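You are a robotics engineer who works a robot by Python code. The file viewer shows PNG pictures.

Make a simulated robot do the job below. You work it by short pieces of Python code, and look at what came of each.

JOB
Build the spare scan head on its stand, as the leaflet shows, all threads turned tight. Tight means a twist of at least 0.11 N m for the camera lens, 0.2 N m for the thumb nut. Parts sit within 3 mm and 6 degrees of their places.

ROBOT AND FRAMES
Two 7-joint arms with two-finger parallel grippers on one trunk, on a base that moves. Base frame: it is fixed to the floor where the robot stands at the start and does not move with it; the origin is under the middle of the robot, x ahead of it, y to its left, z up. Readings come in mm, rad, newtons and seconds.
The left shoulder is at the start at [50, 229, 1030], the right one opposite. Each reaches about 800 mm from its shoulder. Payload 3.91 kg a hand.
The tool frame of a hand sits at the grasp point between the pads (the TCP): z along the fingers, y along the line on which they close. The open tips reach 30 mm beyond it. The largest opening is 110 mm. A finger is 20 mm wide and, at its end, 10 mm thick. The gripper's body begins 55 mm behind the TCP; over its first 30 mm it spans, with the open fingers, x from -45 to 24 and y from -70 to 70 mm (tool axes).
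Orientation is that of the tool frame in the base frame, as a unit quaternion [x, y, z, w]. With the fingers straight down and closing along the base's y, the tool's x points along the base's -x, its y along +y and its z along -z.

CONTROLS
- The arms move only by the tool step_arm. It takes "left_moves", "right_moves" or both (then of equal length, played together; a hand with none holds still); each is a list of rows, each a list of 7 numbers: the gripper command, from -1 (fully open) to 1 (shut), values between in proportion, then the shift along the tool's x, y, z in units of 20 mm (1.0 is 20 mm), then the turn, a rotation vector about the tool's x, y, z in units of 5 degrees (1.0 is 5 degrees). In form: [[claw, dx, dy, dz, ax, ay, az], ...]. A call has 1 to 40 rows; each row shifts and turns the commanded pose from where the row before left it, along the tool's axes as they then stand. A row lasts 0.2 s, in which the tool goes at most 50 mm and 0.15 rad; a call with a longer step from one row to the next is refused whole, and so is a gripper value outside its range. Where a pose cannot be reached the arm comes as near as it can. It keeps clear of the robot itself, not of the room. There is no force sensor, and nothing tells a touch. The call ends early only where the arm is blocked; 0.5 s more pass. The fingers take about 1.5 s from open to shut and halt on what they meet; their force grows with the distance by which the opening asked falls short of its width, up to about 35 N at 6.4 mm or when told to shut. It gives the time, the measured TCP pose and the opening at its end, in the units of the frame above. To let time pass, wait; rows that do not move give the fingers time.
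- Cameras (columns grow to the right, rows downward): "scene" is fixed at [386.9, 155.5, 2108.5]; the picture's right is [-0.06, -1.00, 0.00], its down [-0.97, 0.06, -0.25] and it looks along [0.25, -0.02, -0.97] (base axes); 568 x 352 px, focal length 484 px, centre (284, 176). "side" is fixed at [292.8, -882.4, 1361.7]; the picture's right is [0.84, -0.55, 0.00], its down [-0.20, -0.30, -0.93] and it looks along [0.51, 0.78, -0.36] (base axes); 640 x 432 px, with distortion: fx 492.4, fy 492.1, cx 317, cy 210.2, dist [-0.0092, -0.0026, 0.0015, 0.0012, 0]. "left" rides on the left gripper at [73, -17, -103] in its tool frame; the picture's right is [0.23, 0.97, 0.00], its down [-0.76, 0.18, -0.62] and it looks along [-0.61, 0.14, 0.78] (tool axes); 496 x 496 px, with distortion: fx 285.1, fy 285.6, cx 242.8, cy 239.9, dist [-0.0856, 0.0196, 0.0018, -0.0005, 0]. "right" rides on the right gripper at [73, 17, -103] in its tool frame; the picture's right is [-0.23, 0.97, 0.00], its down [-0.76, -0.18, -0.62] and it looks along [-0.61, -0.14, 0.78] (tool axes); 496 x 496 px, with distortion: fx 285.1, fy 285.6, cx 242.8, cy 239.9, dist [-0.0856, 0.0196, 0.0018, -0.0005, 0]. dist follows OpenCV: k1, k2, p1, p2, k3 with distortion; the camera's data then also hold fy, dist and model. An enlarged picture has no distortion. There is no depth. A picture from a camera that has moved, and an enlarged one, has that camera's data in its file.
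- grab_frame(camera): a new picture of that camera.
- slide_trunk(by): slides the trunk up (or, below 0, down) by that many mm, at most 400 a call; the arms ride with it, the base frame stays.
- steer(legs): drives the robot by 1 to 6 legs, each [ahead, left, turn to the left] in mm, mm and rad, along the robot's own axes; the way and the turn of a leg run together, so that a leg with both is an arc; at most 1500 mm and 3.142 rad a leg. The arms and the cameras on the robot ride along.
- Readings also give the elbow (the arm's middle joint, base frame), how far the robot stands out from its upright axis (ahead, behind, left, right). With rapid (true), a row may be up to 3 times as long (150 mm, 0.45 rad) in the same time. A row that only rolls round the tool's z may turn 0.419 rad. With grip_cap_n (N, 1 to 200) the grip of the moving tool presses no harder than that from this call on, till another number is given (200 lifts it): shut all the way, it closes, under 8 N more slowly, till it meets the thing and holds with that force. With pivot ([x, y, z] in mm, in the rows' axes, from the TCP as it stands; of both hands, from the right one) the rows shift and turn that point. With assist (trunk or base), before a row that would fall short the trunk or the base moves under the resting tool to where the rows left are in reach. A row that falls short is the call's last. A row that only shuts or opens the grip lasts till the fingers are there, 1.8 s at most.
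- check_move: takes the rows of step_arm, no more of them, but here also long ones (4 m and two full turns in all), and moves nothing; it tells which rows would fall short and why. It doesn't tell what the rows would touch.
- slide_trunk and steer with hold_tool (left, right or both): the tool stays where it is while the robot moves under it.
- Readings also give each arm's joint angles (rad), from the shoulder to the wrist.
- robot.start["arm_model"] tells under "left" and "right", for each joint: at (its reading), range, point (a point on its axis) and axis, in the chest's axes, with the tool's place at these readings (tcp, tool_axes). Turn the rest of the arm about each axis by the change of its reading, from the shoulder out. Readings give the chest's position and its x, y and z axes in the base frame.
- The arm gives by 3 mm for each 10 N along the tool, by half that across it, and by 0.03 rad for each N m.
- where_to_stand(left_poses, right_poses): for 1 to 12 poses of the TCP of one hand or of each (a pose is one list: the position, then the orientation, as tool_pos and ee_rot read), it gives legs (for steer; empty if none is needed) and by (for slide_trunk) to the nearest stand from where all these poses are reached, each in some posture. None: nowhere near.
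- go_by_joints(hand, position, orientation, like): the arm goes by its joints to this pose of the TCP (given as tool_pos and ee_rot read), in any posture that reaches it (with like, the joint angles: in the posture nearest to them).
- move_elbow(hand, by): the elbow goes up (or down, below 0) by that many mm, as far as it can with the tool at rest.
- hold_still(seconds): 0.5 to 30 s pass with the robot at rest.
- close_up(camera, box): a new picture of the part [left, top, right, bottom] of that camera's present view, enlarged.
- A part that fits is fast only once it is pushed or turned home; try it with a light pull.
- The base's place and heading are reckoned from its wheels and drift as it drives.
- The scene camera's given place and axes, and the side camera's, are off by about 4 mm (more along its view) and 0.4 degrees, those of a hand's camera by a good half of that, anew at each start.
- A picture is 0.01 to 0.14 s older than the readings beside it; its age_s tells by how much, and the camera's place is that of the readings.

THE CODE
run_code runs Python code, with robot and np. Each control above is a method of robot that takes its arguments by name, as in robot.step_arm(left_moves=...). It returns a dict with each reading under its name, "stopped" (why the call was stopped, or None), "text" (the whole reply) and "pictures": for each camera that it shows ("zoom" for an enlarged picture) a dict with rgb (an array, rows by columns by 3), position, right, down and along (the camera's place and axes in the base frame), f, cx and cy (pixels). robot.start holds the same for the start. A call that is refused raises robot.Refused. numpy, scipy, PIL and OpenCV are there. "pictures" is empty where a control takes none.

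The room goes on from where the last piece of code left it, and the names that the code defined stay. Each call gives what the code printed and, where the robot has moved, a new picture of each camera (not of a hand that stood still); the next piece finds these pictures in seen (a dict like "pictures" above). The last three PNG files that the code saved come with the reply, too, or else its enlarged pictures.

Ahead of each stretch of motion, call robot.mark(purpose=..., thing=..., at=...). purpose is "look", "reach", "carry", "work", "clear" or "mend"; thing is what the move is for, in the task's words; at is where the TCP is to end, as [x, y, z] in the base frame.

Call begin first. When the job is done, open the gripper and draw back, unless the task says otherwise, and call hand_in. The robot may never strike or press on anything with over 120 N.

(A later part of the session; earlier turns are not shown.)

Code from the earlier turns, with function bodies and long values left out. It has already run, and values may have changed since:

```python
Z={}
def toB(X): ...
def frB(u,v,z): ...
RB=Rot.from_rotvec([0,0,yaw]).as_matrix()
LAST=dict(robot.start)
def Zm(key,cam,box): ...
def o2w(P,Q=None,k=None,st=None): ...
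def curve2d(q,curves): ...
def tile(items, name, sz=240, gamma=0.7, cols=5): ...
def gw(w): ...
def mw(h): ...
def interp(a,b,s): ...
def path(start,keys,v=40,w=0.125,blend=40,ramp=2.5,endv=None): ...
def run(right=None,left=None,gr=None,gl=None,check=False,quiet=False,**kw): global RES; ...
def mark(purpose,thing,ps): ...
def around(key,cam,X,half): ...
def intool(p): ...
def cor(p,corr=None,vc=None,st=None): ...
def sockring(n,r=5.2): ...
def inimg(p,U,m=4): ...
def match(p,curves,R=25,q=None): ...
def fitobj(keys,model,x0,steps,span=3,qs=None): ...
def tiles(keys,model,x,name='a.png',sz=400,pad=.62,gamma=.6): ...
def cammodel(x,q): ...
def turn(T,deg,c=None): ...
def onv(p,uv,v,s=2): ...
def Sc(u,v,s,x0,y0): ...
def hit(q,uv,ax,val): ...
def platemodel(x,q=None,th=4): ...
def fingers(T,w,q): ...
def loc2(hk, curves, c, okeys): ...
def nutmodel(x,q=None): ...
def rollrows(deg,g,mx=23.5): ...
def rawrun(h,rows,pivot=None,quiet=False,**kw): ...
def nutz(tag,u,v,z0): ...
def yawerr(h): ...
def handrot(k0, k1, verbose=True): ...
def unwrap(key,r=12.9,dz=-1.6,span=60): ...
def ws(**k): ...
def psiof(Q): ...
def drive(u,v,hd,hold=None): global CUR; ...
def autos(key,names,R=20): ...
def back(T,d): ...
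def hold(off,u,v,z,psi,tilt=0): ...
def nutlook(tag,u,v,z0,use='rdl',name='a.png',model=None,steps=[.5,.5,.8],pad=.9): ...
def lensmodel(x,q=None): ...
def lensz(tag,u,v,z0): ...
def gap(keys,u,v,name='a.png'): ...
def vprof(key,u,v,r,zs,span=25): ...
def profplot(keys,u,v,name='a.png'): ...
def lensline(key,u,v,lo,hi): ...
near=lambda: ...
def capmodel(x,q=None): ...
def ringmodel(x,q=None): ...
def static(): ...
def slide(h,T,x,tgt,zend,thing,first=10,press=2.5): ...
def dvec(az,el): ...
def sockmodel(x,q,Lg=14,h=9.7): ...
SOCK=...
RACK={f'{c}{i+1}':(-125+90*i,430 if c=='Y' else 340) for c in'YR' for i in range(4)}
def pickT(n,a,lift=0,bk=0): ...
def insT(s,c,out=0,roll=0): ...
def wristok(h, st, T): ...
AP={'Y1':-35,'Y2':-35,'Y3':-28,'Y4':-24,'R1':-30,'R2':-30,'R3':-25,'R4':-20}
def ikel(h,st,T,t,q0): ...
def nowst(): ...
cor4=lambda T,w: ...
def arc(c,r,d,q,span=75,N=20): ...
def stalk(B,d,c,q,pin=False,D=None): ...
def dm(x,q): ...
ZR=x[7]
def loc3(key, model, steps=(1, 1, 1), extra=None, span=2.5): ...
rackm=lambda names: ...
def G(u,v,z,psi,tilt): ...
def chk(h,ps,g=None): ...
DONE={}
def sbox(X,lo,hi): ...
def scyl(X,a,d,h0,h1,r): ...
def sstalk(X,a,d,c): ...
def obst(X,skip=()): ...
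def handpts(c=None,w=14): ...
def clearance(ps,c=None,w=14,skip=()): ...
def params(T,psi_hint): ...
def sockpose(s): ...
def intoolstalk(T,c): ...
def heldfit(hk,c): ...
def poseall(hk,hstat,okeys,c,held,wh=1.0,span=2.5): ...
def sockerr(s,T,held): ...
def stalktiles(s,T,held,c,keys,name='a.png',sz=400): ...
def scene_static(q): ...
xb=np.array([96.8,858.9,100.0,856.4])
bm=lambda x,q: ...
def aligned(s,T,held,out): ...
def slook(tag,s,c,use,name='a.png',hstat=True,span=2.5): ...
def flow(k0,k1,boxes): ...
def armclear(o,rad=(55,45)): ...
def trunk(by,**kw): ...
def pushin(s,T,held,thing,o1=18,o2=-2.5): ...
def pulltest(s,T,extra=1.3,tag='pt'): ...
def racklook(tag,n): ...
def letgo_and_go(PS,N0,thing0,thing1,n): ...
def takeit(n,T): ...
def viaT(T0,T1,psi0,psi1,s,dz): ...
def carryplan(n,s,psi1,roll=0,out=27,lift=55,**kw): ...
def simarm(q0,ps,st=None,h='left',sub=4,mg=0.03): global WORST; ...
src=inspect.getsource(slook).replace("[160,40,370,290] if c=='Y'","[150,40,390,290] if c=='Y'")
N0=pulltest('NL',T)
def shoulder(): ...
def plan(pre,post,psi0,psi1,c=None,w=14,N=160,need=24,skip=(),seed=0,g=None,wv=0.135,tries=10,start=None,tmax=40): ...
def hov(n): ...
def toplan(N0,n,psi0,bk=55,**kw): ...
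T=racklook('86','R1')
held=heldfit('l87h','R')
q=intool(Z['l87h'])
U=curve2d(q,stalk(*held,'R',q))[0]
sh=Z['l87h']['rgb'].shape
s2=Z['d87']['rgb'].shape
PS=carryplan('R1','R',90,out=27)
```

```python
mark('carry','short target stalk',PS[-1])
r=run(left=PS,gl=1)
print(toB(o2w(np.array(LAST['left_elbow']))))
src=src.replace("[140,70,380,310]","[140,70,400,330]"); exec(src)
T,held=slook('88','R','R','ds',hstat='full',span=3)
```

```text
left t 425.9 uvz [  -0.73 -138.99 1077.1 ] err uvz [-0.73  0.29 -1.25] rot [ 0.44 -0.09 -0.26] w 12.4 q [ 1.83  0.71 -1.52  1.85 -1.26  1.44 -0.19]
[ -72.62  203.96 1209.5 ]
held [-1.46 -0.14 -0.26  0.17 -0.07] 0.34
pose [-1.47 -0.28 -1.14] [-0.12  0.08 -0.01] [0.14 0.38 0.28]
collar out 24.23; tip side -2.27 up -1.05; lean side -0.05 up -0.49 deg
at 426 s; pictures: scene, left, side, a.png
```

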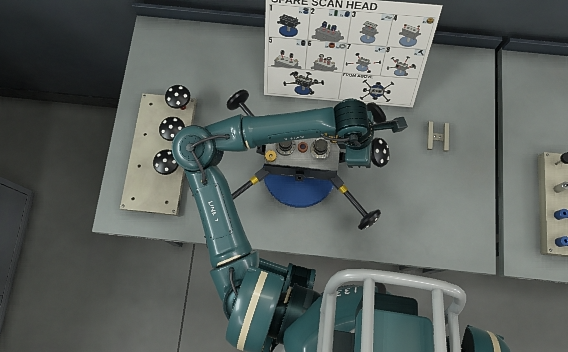

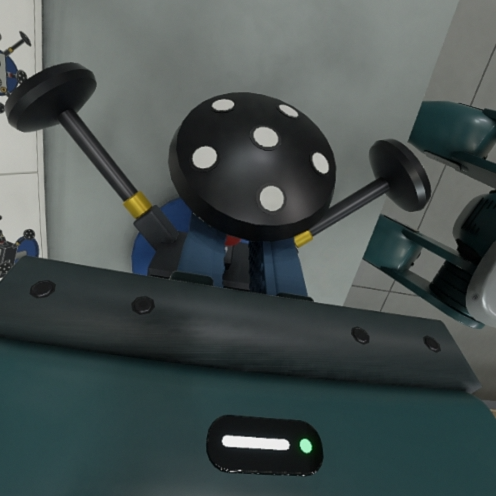

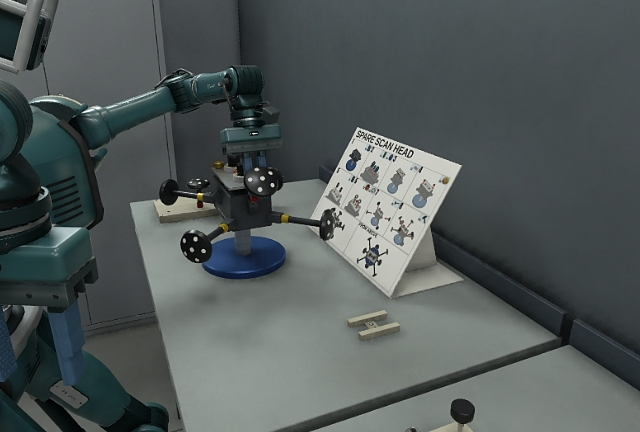

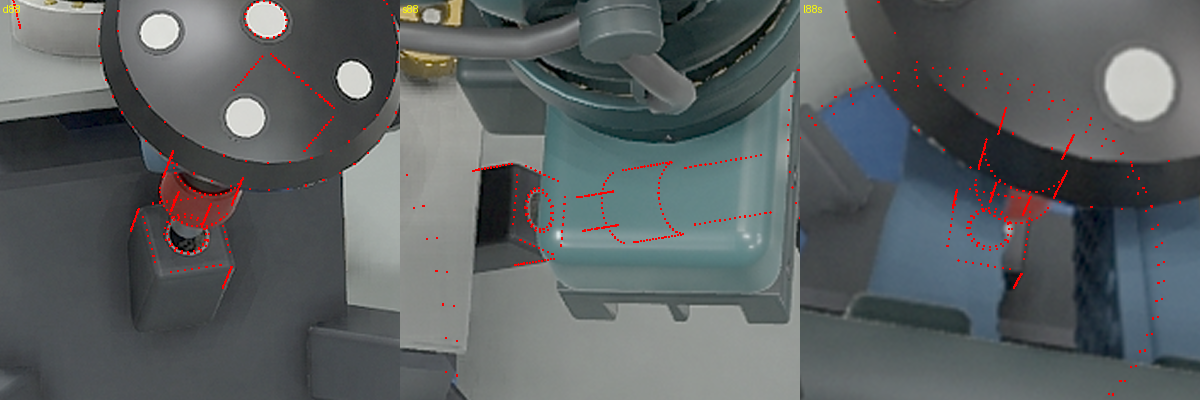

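```python
def scene_static(q):
    L=bm(xb,q)
    for s_,(u,v,z,az,el) in SOCK.items():
        if s_ not in DONE: L+=sockmodel([u,v,z,az,el],q,h=9.2)
        else:
            M_,d_=sockpose(s_); L+=stalk(M_+1.1*d_,d_,DONE[s_],q)
    return L
T=poseall('l88h',['l88s'],['d88','s88'],'R',held,span=1.5); sockerr('R',T,held)
M,dd=sockpose('R'); around('d88z','side',M+20*dd,22)
it=[]
for k in('l88s','d88z'):
    q=cor(Z[k]); U=curve2d(q,scene_static(q)+stalk(T[0]+T[1]@held[0],T[1]@held[1],'R',q,True))[0]; sh=Z[k]['rgb'].shape
    it.append((Z[k],k,[U],np.array(sh[1::-1])/2,sh[0]/2))
tile(it,'a.png',800,.55)
```

```text
pose [-0.03 -0.08 -0.01] [-0.1   0.03  0.  ] [0.23 0.39 0.28]
collar out 24.31; tip side -2.31 up -1.22; lean side -0.04 up -0.39 deg
at 426 s; pictures: a.png
```

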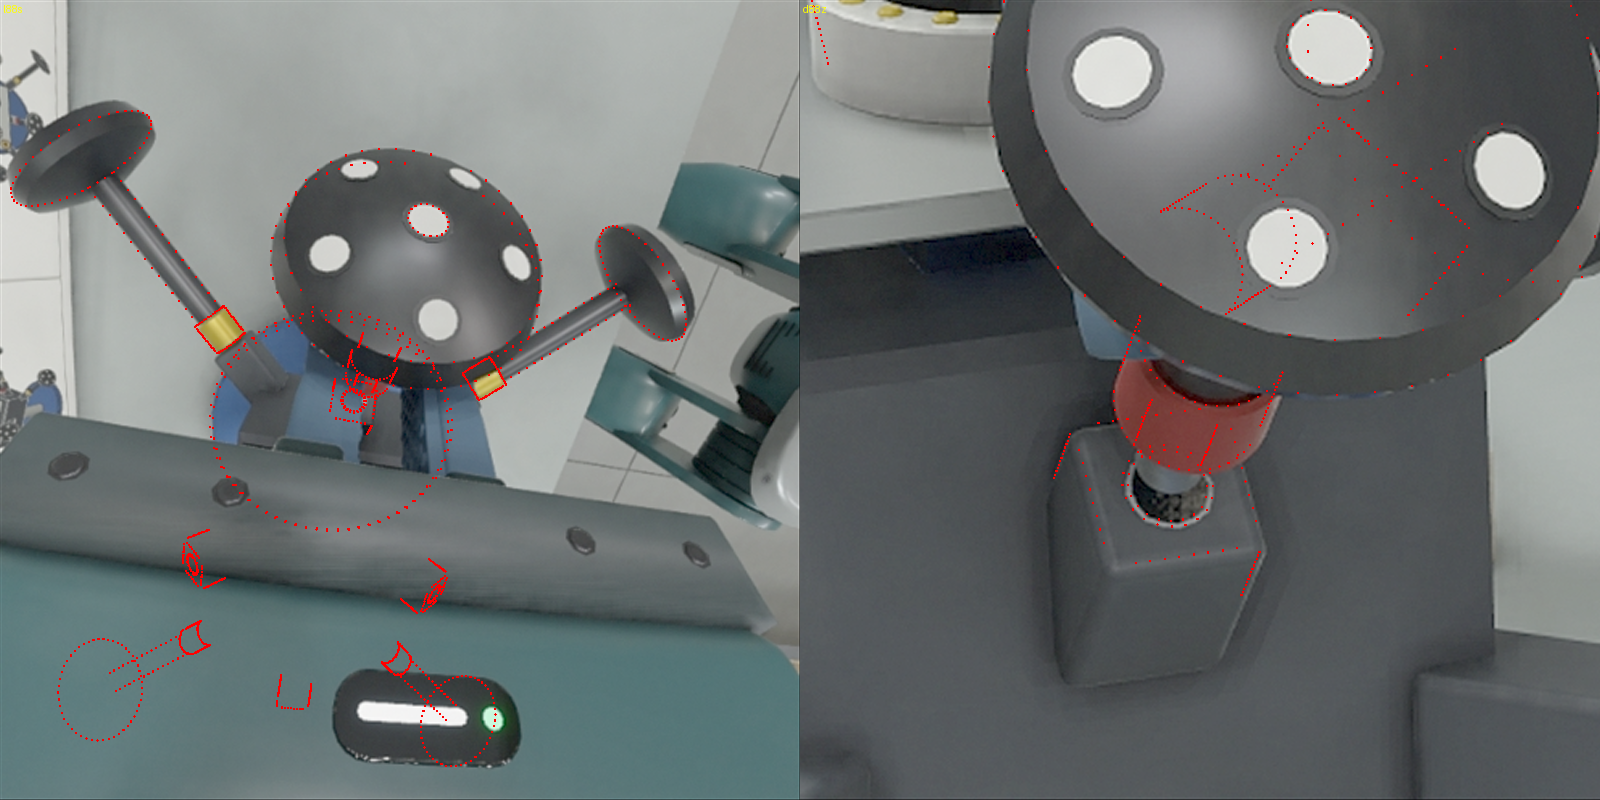

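```python
pushin('R',T,held,'short target stalk',o1=17.5,o2=-2.8)
T,held=slook('89','R','R','ds',hstat='full')
```

```text
(True, 10, 'every row is in reach')
left t 428.0 uvz [   2.69 -121.34 1060.7 ] err uvz [ 2.81 -1.97  2.59] rot [ 0.2  -0.05  0.02] w 12.4 q [ 1.8   0.78 -1.53  1.9  -1.29  1.42 -0.22]
load mm 3.2244344884491705
held [-1.51 -0.23 -0.14  0.16  0.  ] 0.33
pose [-1.61 -0.24 -0.84] [-0.12  0.06 -0.04] [0.23 0.36 0.33]
collar out 0.11; tip side 0.34 up -0.23; lean side -0.08 up -0.06 deg
at 428 s; pictures: scene, left, side, a.png
```

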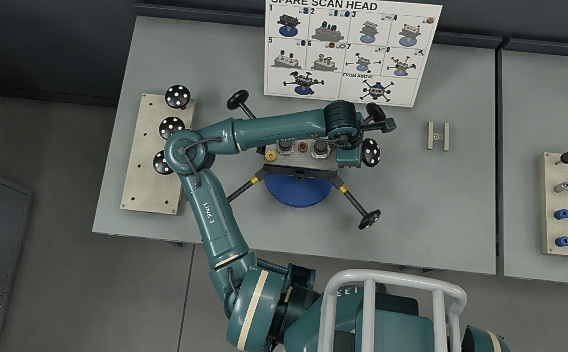

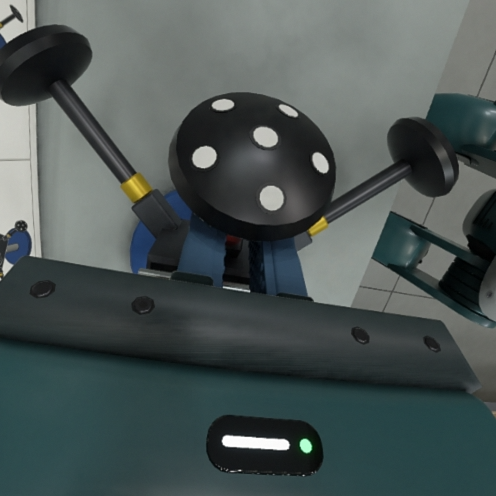

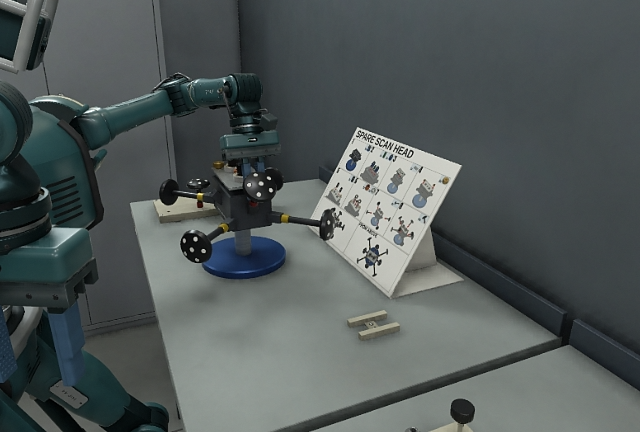

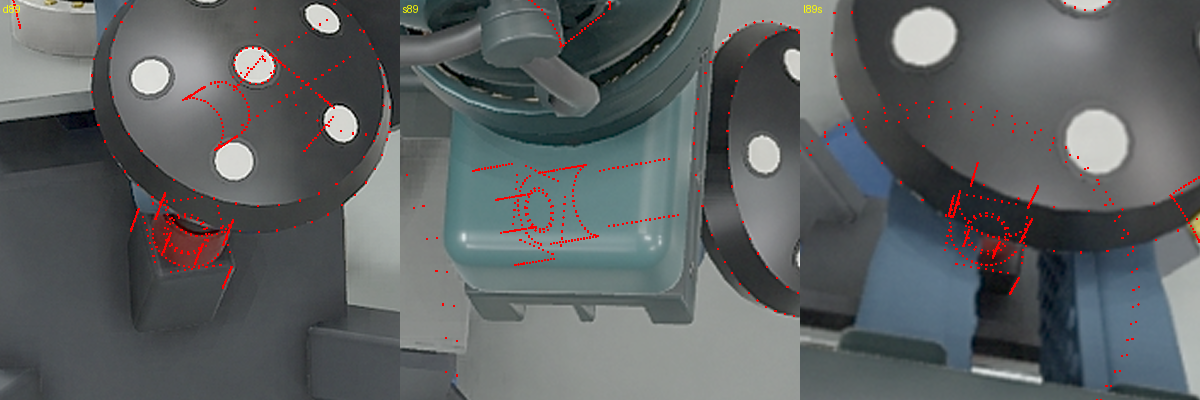

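```python
N0=pulltest('R',T,1.5)
DONE['R']='R'; AP['R2']=-45
PS=toplan(N0,'R2',90,bk=65,N=200)
```

```text
load was 2.98 mm; pulled to 1.50 mm; hand moved -0.01 mm
plan: try 0 rows 21 clear [(21, 'R2', 15), (21, 'stalkR', 0), (22, 'lensR', 0), (40, 'stalkNL', 10)] 40s
[(2, 'stalkR', 1), (18, 'R2', 19), (22, 'lensR', 2), (40, 'stalkNL', 12)]
arm [(97, 'rack', 20), (101, 'lensL', 0), (120, 'table', 18), (142, 'stalkNL', 2)] [ 2.25  2.34 -2.05  1.48 -0.96  1.35 -1.45] [-447.  334. 1009.]
[[  -0. -119. 1068.]
 [  -9.  -57. 1142.]
 [ -36.   51. 1178.]
 [ -89.  142. 1127.]
 [-143.  229. 1068.]
 [-141.  320. 1000.]
 [-100.  400.  927.]]
(True, 25, 'every row is in reach') [(5, 'R2', 3)]
at 429 s; pictures: scene, side
```

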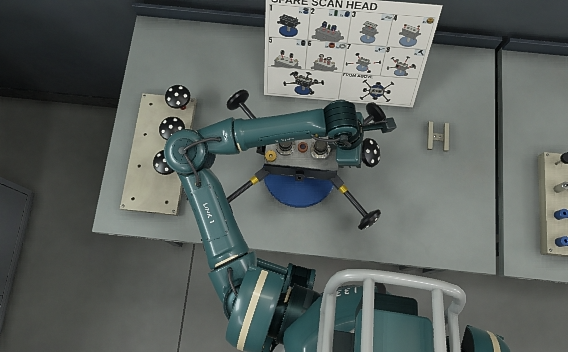

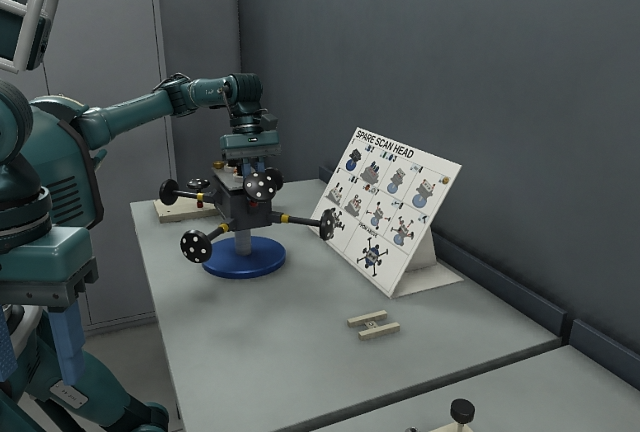

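```python
def away(N0,bk=65,dx=11): return (N0[0]-bk*N0[1][:,2]-dx*N0[1][:,0],N0[1])
def toplan(N0,n,psi0,bk=65,**kw):
    a=AP[n]; PS=plan([away(N0,bk)],[pickT(n,a,-20,92),hov(n)],psi0,180+a,None,36,g=gw(36),start=N0,**kw)
    if PS:
        print(clearance([N0]+PS,None,36)); o=simarm(LAST['left_joint angles'],PS); print('arm',armclear(o),o[-1][0],o[-1][1][3].round())
        print(np.array([toB(p[0]) for p in PS[::3]]).round()); ps=path(PS[-1],[pickT(n,a)],v=14); print(chk('left',PS+ps[1::2]+ps[-1:],gw(36)),clearance(ps,None,36))
    return PS
print([clearance([interp(N0,away(N0),s)],None,36)[:2] for s in(0,.15,.3,.5,.7)])
PS=toplan(N0,'R2',90,N=200)
```

```text
[[(3, 'stalkR', 0)], [(6, 'stalkR', 0)], [(9, 'stalkR', 0)], [(7, 'stalkR', 0)], [(10, 'stalkR', 0)]]
plan: try 0 rows 22 clear [(24, 'R2', 15), (24, 'stalkR', 0), (28, 'lensR', 0), (73, 'lensL', 5)] 40s
[(2, 'stalkR', 0), (18, 'R2', 21), (28, 'lensR', 3), (73, 'lensL', 8)]
arm [(97, 'rack', 21), (101, 'lensL', 0), (119, 'table', 19), (140, 'stalkNL', 2)] [ 2.23  2.33 -2.05  1.48 -0.94  1.34 -1.46] [-448.  336. 1013.]
[[  -0. -118. 1067.]
 [   1.  -60. 1153.]
 [ -15.   37. 1197.]
 [ -54.  139. 1169.]
 [ -93.  240. 1141.]
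 [-109.  325. 1065.]
 [-106.  388.  964.]
 [ -79.  384.  912.]]
(True, 26, 'every row is in reach') [(5, 'R2', 3)]
at 429 s; pictures: scene, side
```

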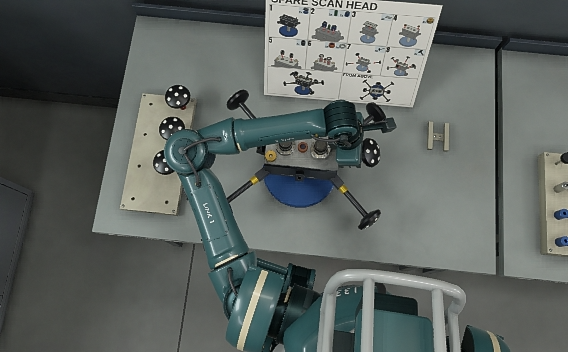

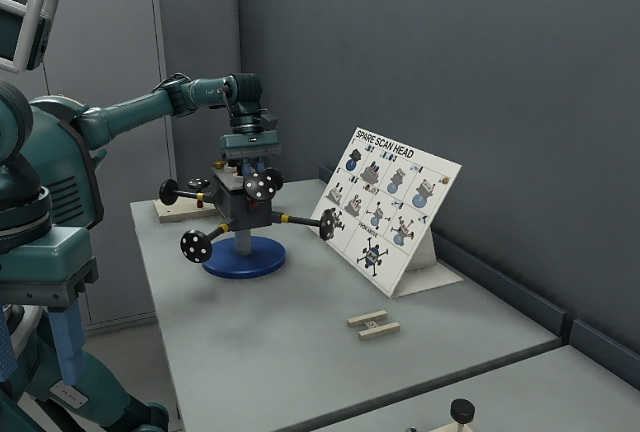

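```python
letgo_and_go(PS,N0,'short target stalk','short target stalk','R2')
T=racklook('90','R2')
```

```text
open 35.5
left t 434.5 uvz [-79.73 383.21 910.7 ] err uvz [-0.88 -0.54 -1.17] rot [-0.06 -0.18 -0.16] w 35.5 q [ 2.24  2.34 -2.05  1.48 -0.94  1.34 -1.46]
elbow [-444.05  335.5  1013.3 ]
loc3 l90 [-0.11 -0.31  0.58] [] 0.74 tool [-79.06 382.57 911.71] cmd [-78.84 383.75 911.87]
at 435 s; pictures: scene, left, side, a.png
```

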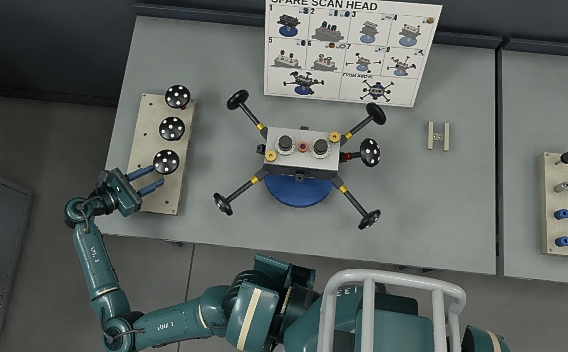

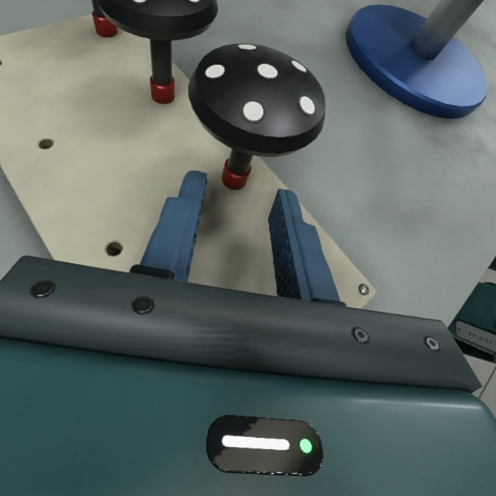

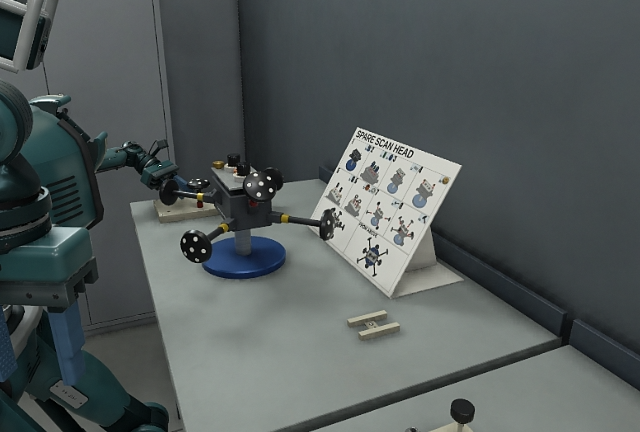

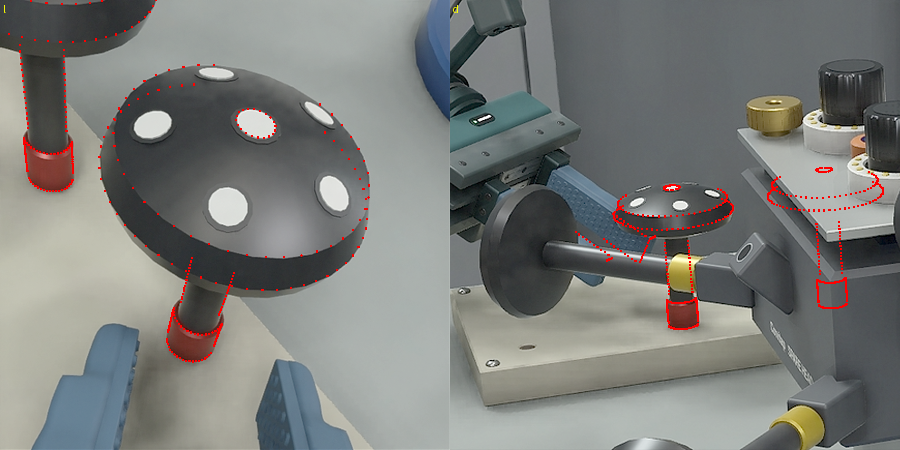

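```python
takeit('R2',T)
Zm('l91h','left',[140,70,400,330]); held=heldfit('l91h','R')
PS=carryplan('R2','B',180,out=27)
```

```text
left t 436.7 uvz [-46.63 352.94 906.2 ] err uvz [0.99 0.41 0.81] rot [-0.1  -0.11 -0.03] w 12.5 q [ 2.28  2.3  -2.14  1.55 -0.96  1.23 -1.4 ]
held [-0.69 -0.25 -0.99  0.64 -0.2 ] 0.35
plan: try 0 rows 15 clear [(27, 'R3', 0), (33, 'body', 8), (33, 'lensL', 7), (36, 'stalkFL', 6)] 34s
[(-8, 'rack', 0), (11, 'sockB', 14), (27, 'R3', 2), (33, 'body', 10)]
arm [(86, 'rack', 0), (115, 'lensL', 10), (138, 'nutL', 8), (160, 'stalkNL', 5)] [ 1.92  0.9  -1.66  1.78 -1.58  1.57  1.08] [-108.  255. 1213.]
[[ -48.  353.  913.]
 [ -19.  306.  991.]
 [  36.  216. 1048.]
 [  89.  129. 1072.]
 [ 114.   14. 1093.]]
at 437 s; pictures: scene, left, side, 813_zoom.png
```

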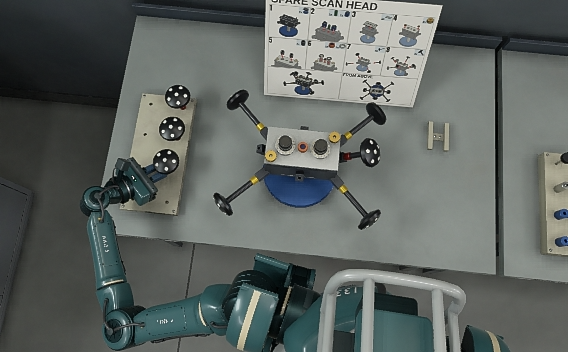

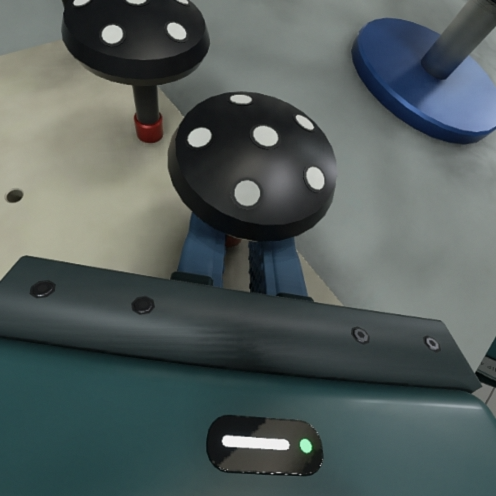

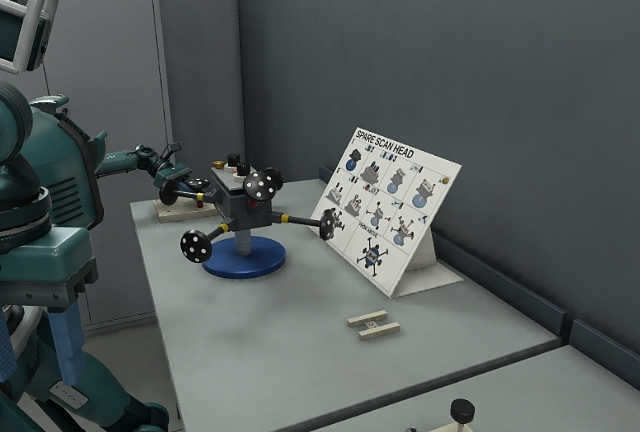

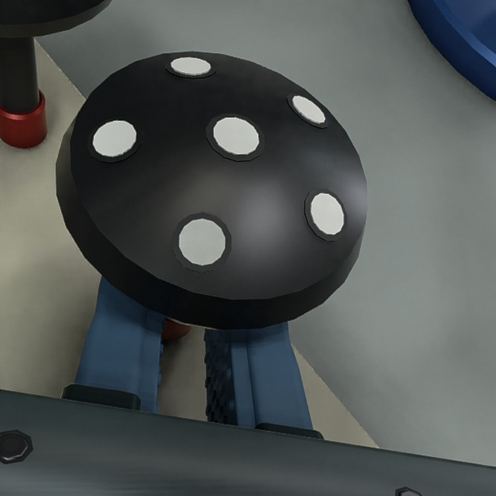

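```python
mark('carry','short target stalk',PS[-1])
r=run(left=PS,gl=1)
T,held=slook('92','B','R','ds',hstat='full',span=3)
def bigview(keys,T,held,c,name='b.png',sz=700):
    it=[]
    for k in keys:
        q=cor(Z[k]); U=curve2d(q,scene_static(q)+stalk(T[0]+T[1]@held[0],T[1]@held[1],c,q,True))[0]; sh=Z[k]['rgb'].shape
        it.append((Z[k],k,[U],np.array(sh[1::-1])/2,sh[0]/2))
    tile(it,name,sz,.55)
bigview(['l92s','d92'],T,held,'R')
```

```text
left t 440.1 uvz [ 101.39    1.85 1078.5 ] err uvz [2.11 1.85 0.15] rot [-0.02  0.02 -0.09] w 12.5 q [ 1.91  0.91 -1.64  1.77 -1.59  1.58  1.07]
held [-0.91 -0.07 -0.78  0.49 -0.29] 0.34
pose [-0.54 -0.82 -0.3 ] [-0.06  0.01 -0.02] [0.23 0.36 0.24]
collar out 26.83; tip side 2.14 up 0.42; lean side 0.31 up -0.56 deg
at 440 s; pictures: scene, left, side, a.png, b.png
```

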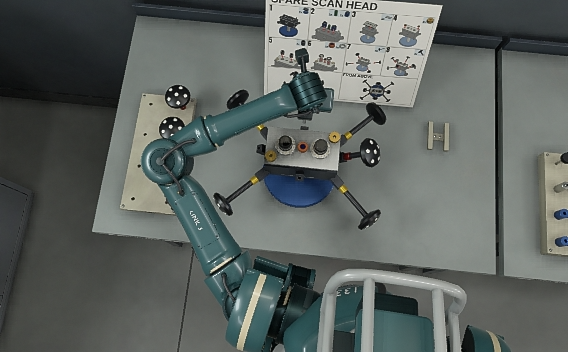

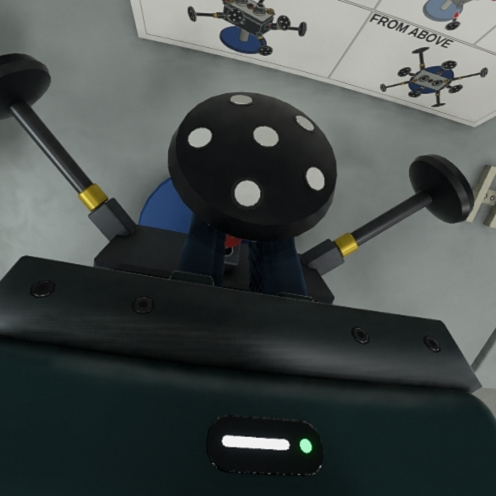

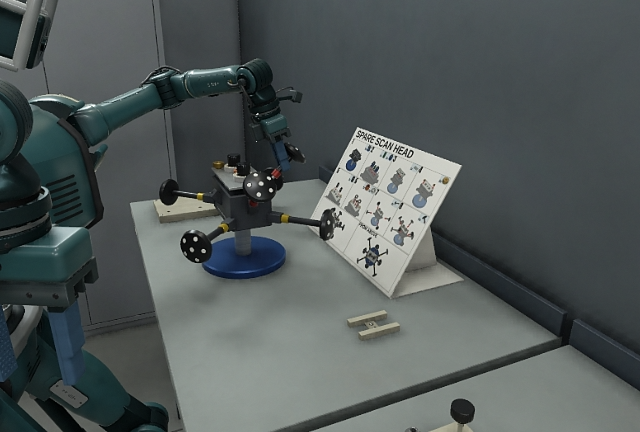

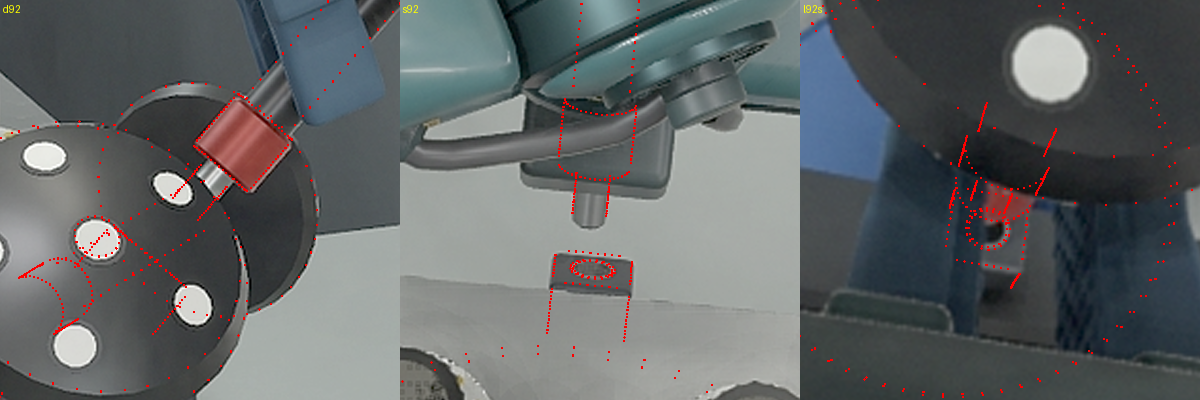

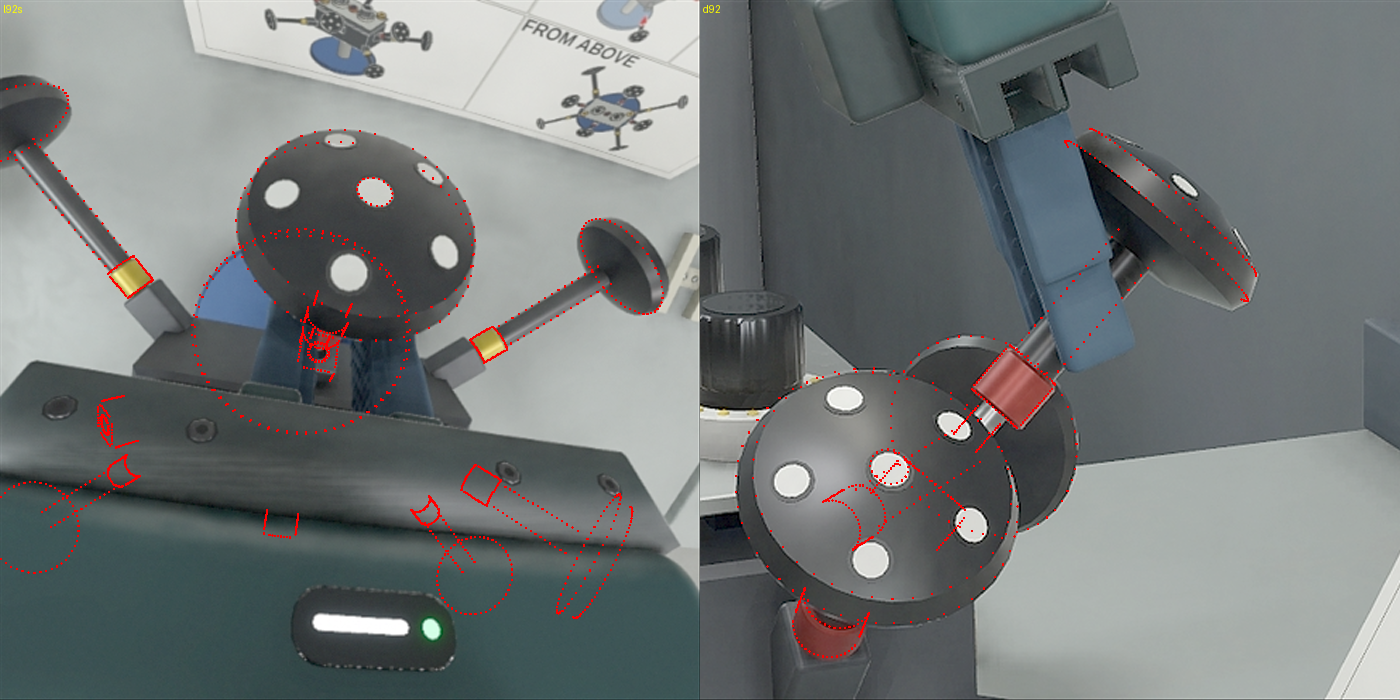

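```python
Tb=(T[0]+0.25*RB[:,1],T[1])
pushin('B',Tb,held,'short target stalk',o1=17.5,o2=-3.0)
T,held=slook('93','B','R','ds',hstat='full')
```

```text
(True, 11, 'every row is in reach')
left t 442.5 uvz [  82.87   -0.77 1059.8 ] err uvz [ 3.78 -0.66  2.61] rot [-0.17  0.06  0.14] w 12.5 q [ 1.88  0.94 -1.65  1.88 -1.63  1.55  1.15]
load mm 4.5177649308606584
held [-0.92 -0.05 -0.73  0.52 -0.26] 0.32
pose [-0.95  0.18 -0.54] [-0.03  0.02 -0.01] [0.24 0.23 0.22]
collar out 0.28; tip side -0.40 up 0.09; lean side 0.21 up -0.08 deg
at 443 s; pictures: scene, left, side, a.png
```

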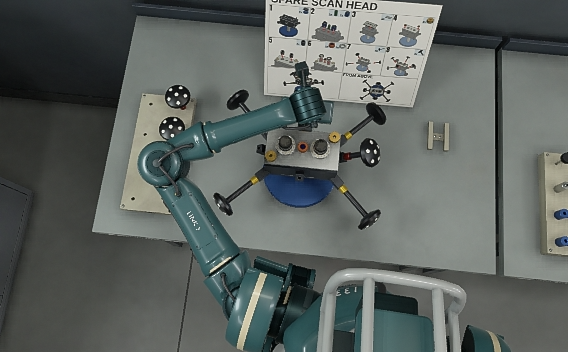

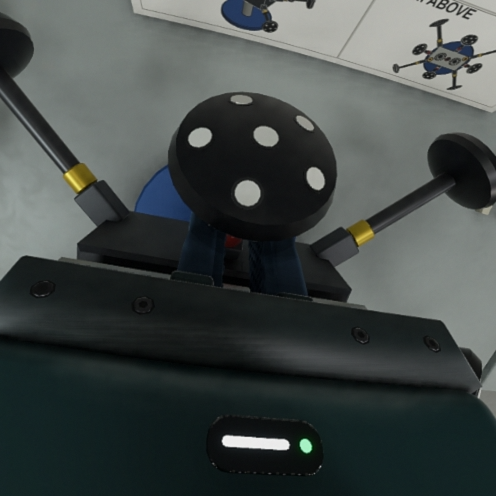

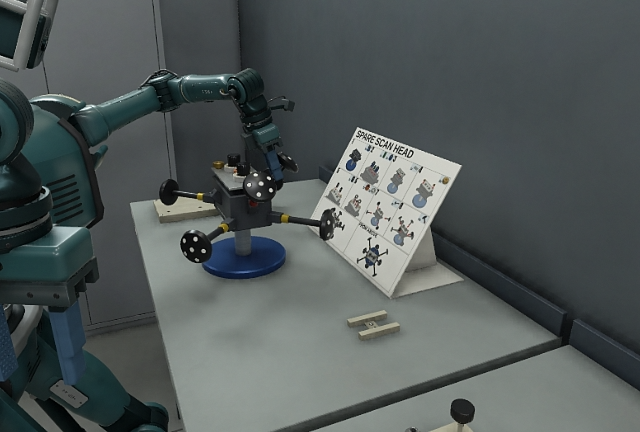

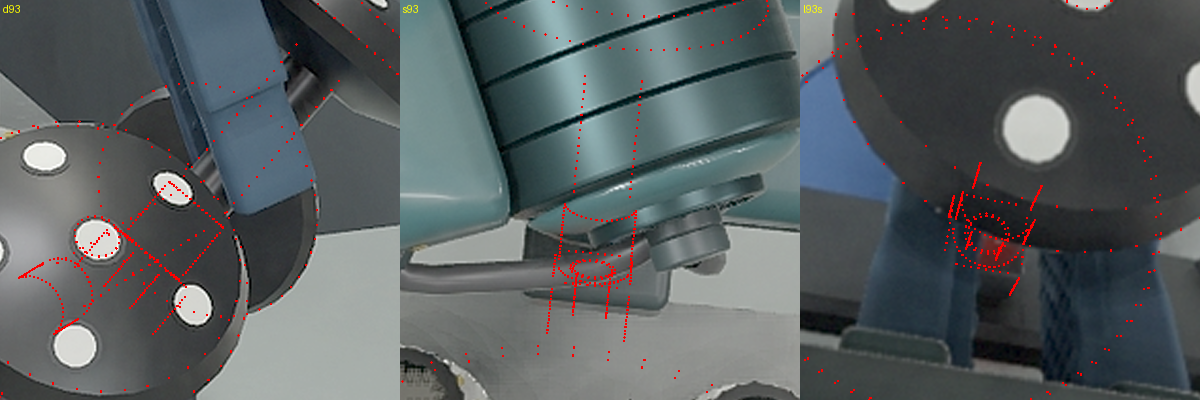

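```python
N0=pulltest('B',T,1.5)
DONE['B']='R'; AP['R3']=-45
PS=toplan(N0,'R3',180,N=200)
```

```text
load was 3.30 mm; pulled to 1.50 mm; hand moved 0.01 mm
plan: try 0 rows 19 clear [(24, 'stalkB', 0), (26, 'R3', 13), (26, 'lensR', 0), (34, 'lensL', 1)] 38s
[(3, 'stalkB', 0), (18, 'R3', 18), (26, 'lensR', 3), (34, 'lensL', 4)]
arm [(90, 'rack', 18), (108, 'lensR', 0), (127, 'lensL', 1), (151, 'stalkNL', 2)] [ 2.46  2.11 -2.3   1.27 -0.92  1.25 -1.45] [-369.  355. 1023.]
[[  78.   -0. 1067.]
 [  24.   12. 1151.]
 [ -11.  103. 1147.]
 [ -22.  211. 1098.]
 [ -33.  319. 1048.]
 [ -21.  390.  961.]
 [  11.  384.  912.]]
(True, 23, 'every row is in reach') [(5, 'R3', 3)]
at 443 s; pictures: scene, side
```

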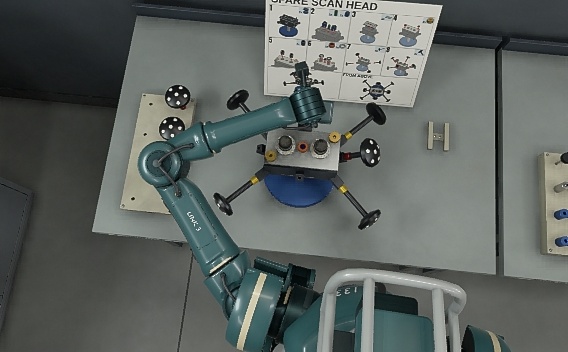

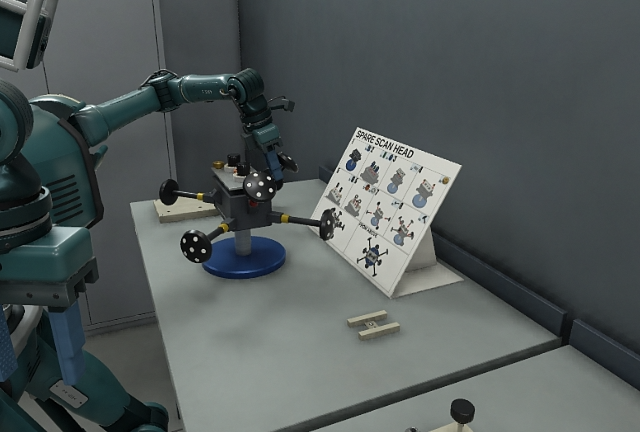

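```python
letgo_and_go(PS,N0,'short target stalk','short target stalk','R3')
T=racklook('94','R3')
```

```text
open 35.7
left t 448.3 uvz [ 11.53 383.19 911.7 ] err uvz [ 0.47 -0.64 -0.17] rot [-0.12 -0.23 -0.35] w 35.7 q [ 2.48  2.11 -2.3   1.28 -0.93  1.26 -1.45]
elbow [-369.91  351.58 1022.8 ]
loc3 l94 [ 0.43 -0.22  0.46] [] 0.64 tool [ 11.7 382.  911.6] cmd [ 11.06 383.82 911.87]
at 448 s; pictures: scene, left, side, a.png
```

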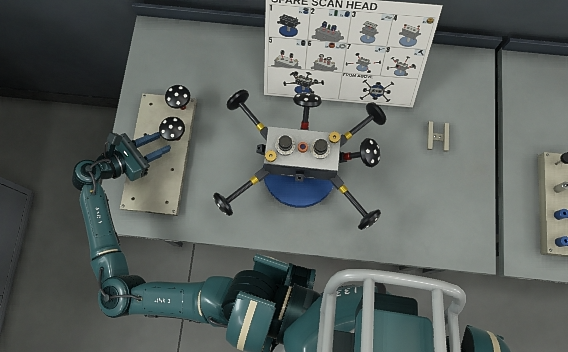

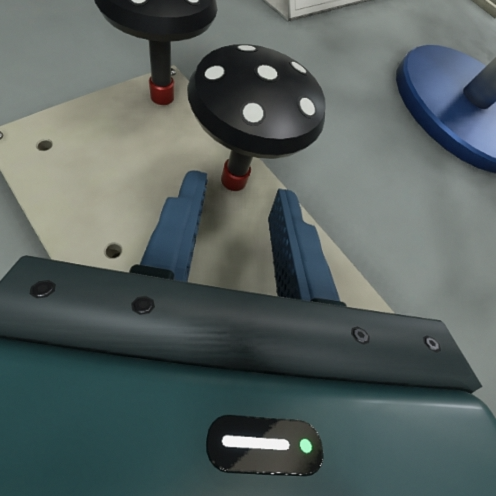

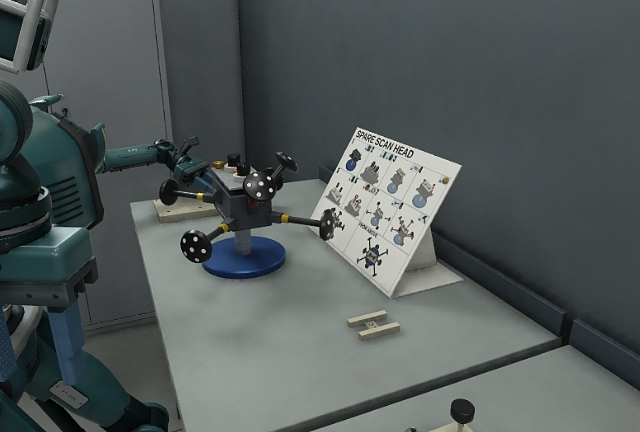

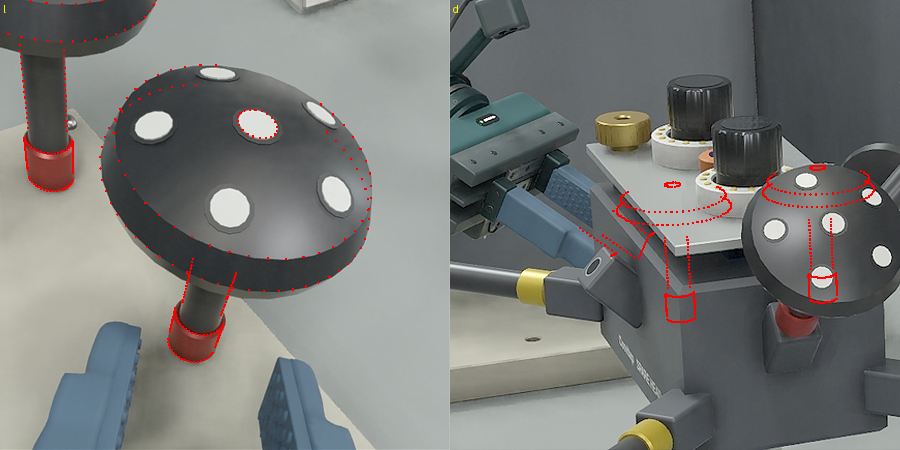

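```python
takeit('R3',T)
Zm('l95h','left',[140,70,400,330]); held=heldfit('l95h','R')
PS=carryplan('R3','F',0,out=27)
if PS: print(chk('left',PS+[insT('F','R',10),insT('F','R',-4),away(insT('F','R',0))],1))
```

```text
left t 450.5 uvz [ 42.39 352.94 906.4 ] err uvz [0.11 0.33 1.01] rot [-0.07 -0.08 -0.33] w 12.6 q [ 2.56  2.09 -2.43  1.32 -0.94  1.16 -1.4 ]
held [-0.82 -0.13 -0.24  0.35  0.14] 0.36
plan: try 0 rows 23 clear [(27, 'body', 9), (30, 'stalkNL', 11), (34, 'sockNL', 14), (44, 'rack', 0)] 40s
[(-8, 'rack', 0), (11, 'sockF', 22), (27, 'body', 11), (30, 'stalkNL', 13)]
arm [(85, 'rack', 0), (123, 'lensL', 22), (146, 'nutL', 14), (155, 'stalkNL', 9)] [ 2.22  0.99 -1.92  2.12 -0.89  1.66 -1.85] [-147.  282. 1251.]
[[  42.  353.  913.]
 [  12.  303.  978.]
 [ -37.  224. 1007.]
 [ -58.  186. 1026.]
 [ -73.  158. 1043.]
 [ -88.  126. 1060.]
 [-105.   68. 1080.]
 [-105.    0. 1084.]]
(True, 26, 'every row is in reach')
at 451 s; pictures: scene, left, side, 841_zoom.png
```

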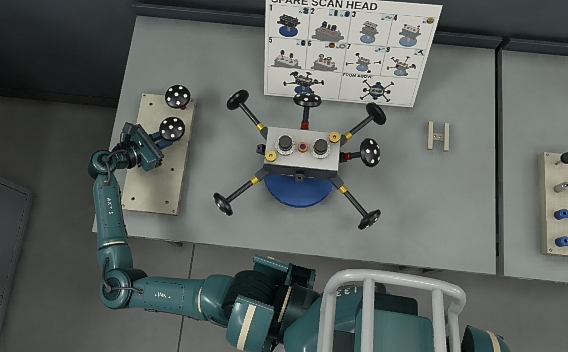

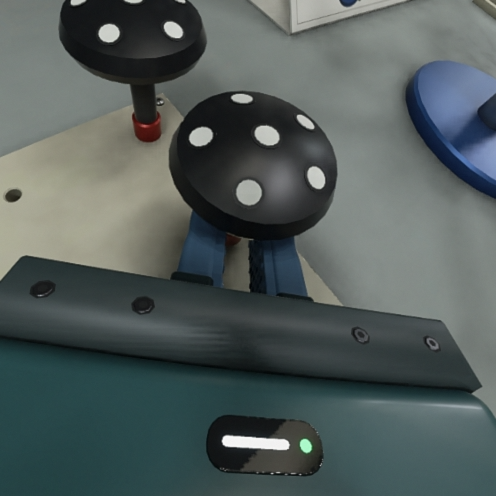

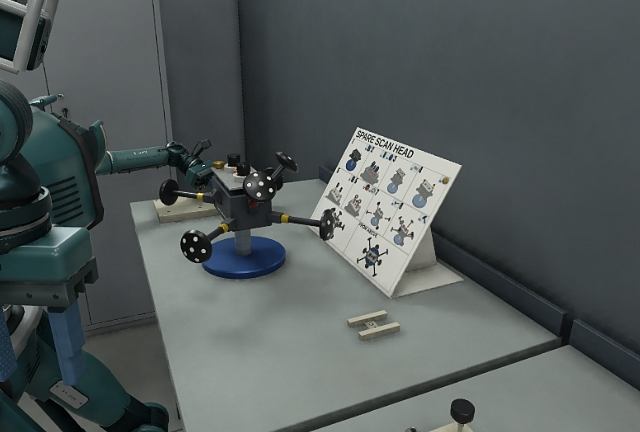

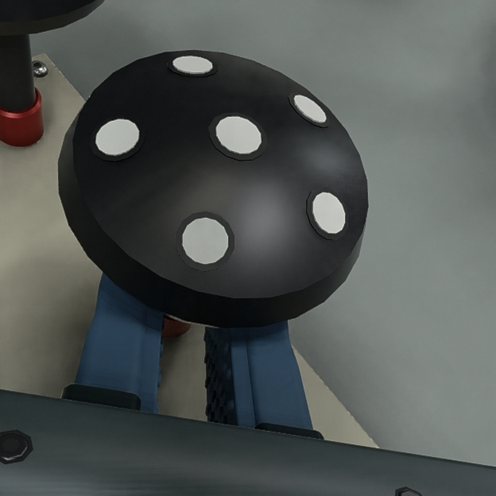

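```python
mark('carry','short target stalk',PS[-1])
r=run(left=PS,gl=1)
T,held=slook('96','F','R','ds',hstat='full',span=3)
bigview(['l96s','d96'],T,held,'R')
```

```text
left t 455.6 uvz [-100.31   -1.05 1079.9 ] err uvz [-1.03 -1.05  1.55] rot [-0.22  0.3   0.06] w 12.5 q [ 2.23  0.99 -1.92  2.12 -0.88  1.66 -1.85]
held [-1.07  0.23 -1.31 -0.3  -0.13] 0.14
pose [ 1.19 -0.4  -0.19] [0.   0.01 0.01] [0.2  0.12 0.22]
collar out 27.15; tip side 0.92 up 2.23; lean side 0.01 up 0.56 deg
at 456 s; pictures: scene, left, side, a.png, b.png
```

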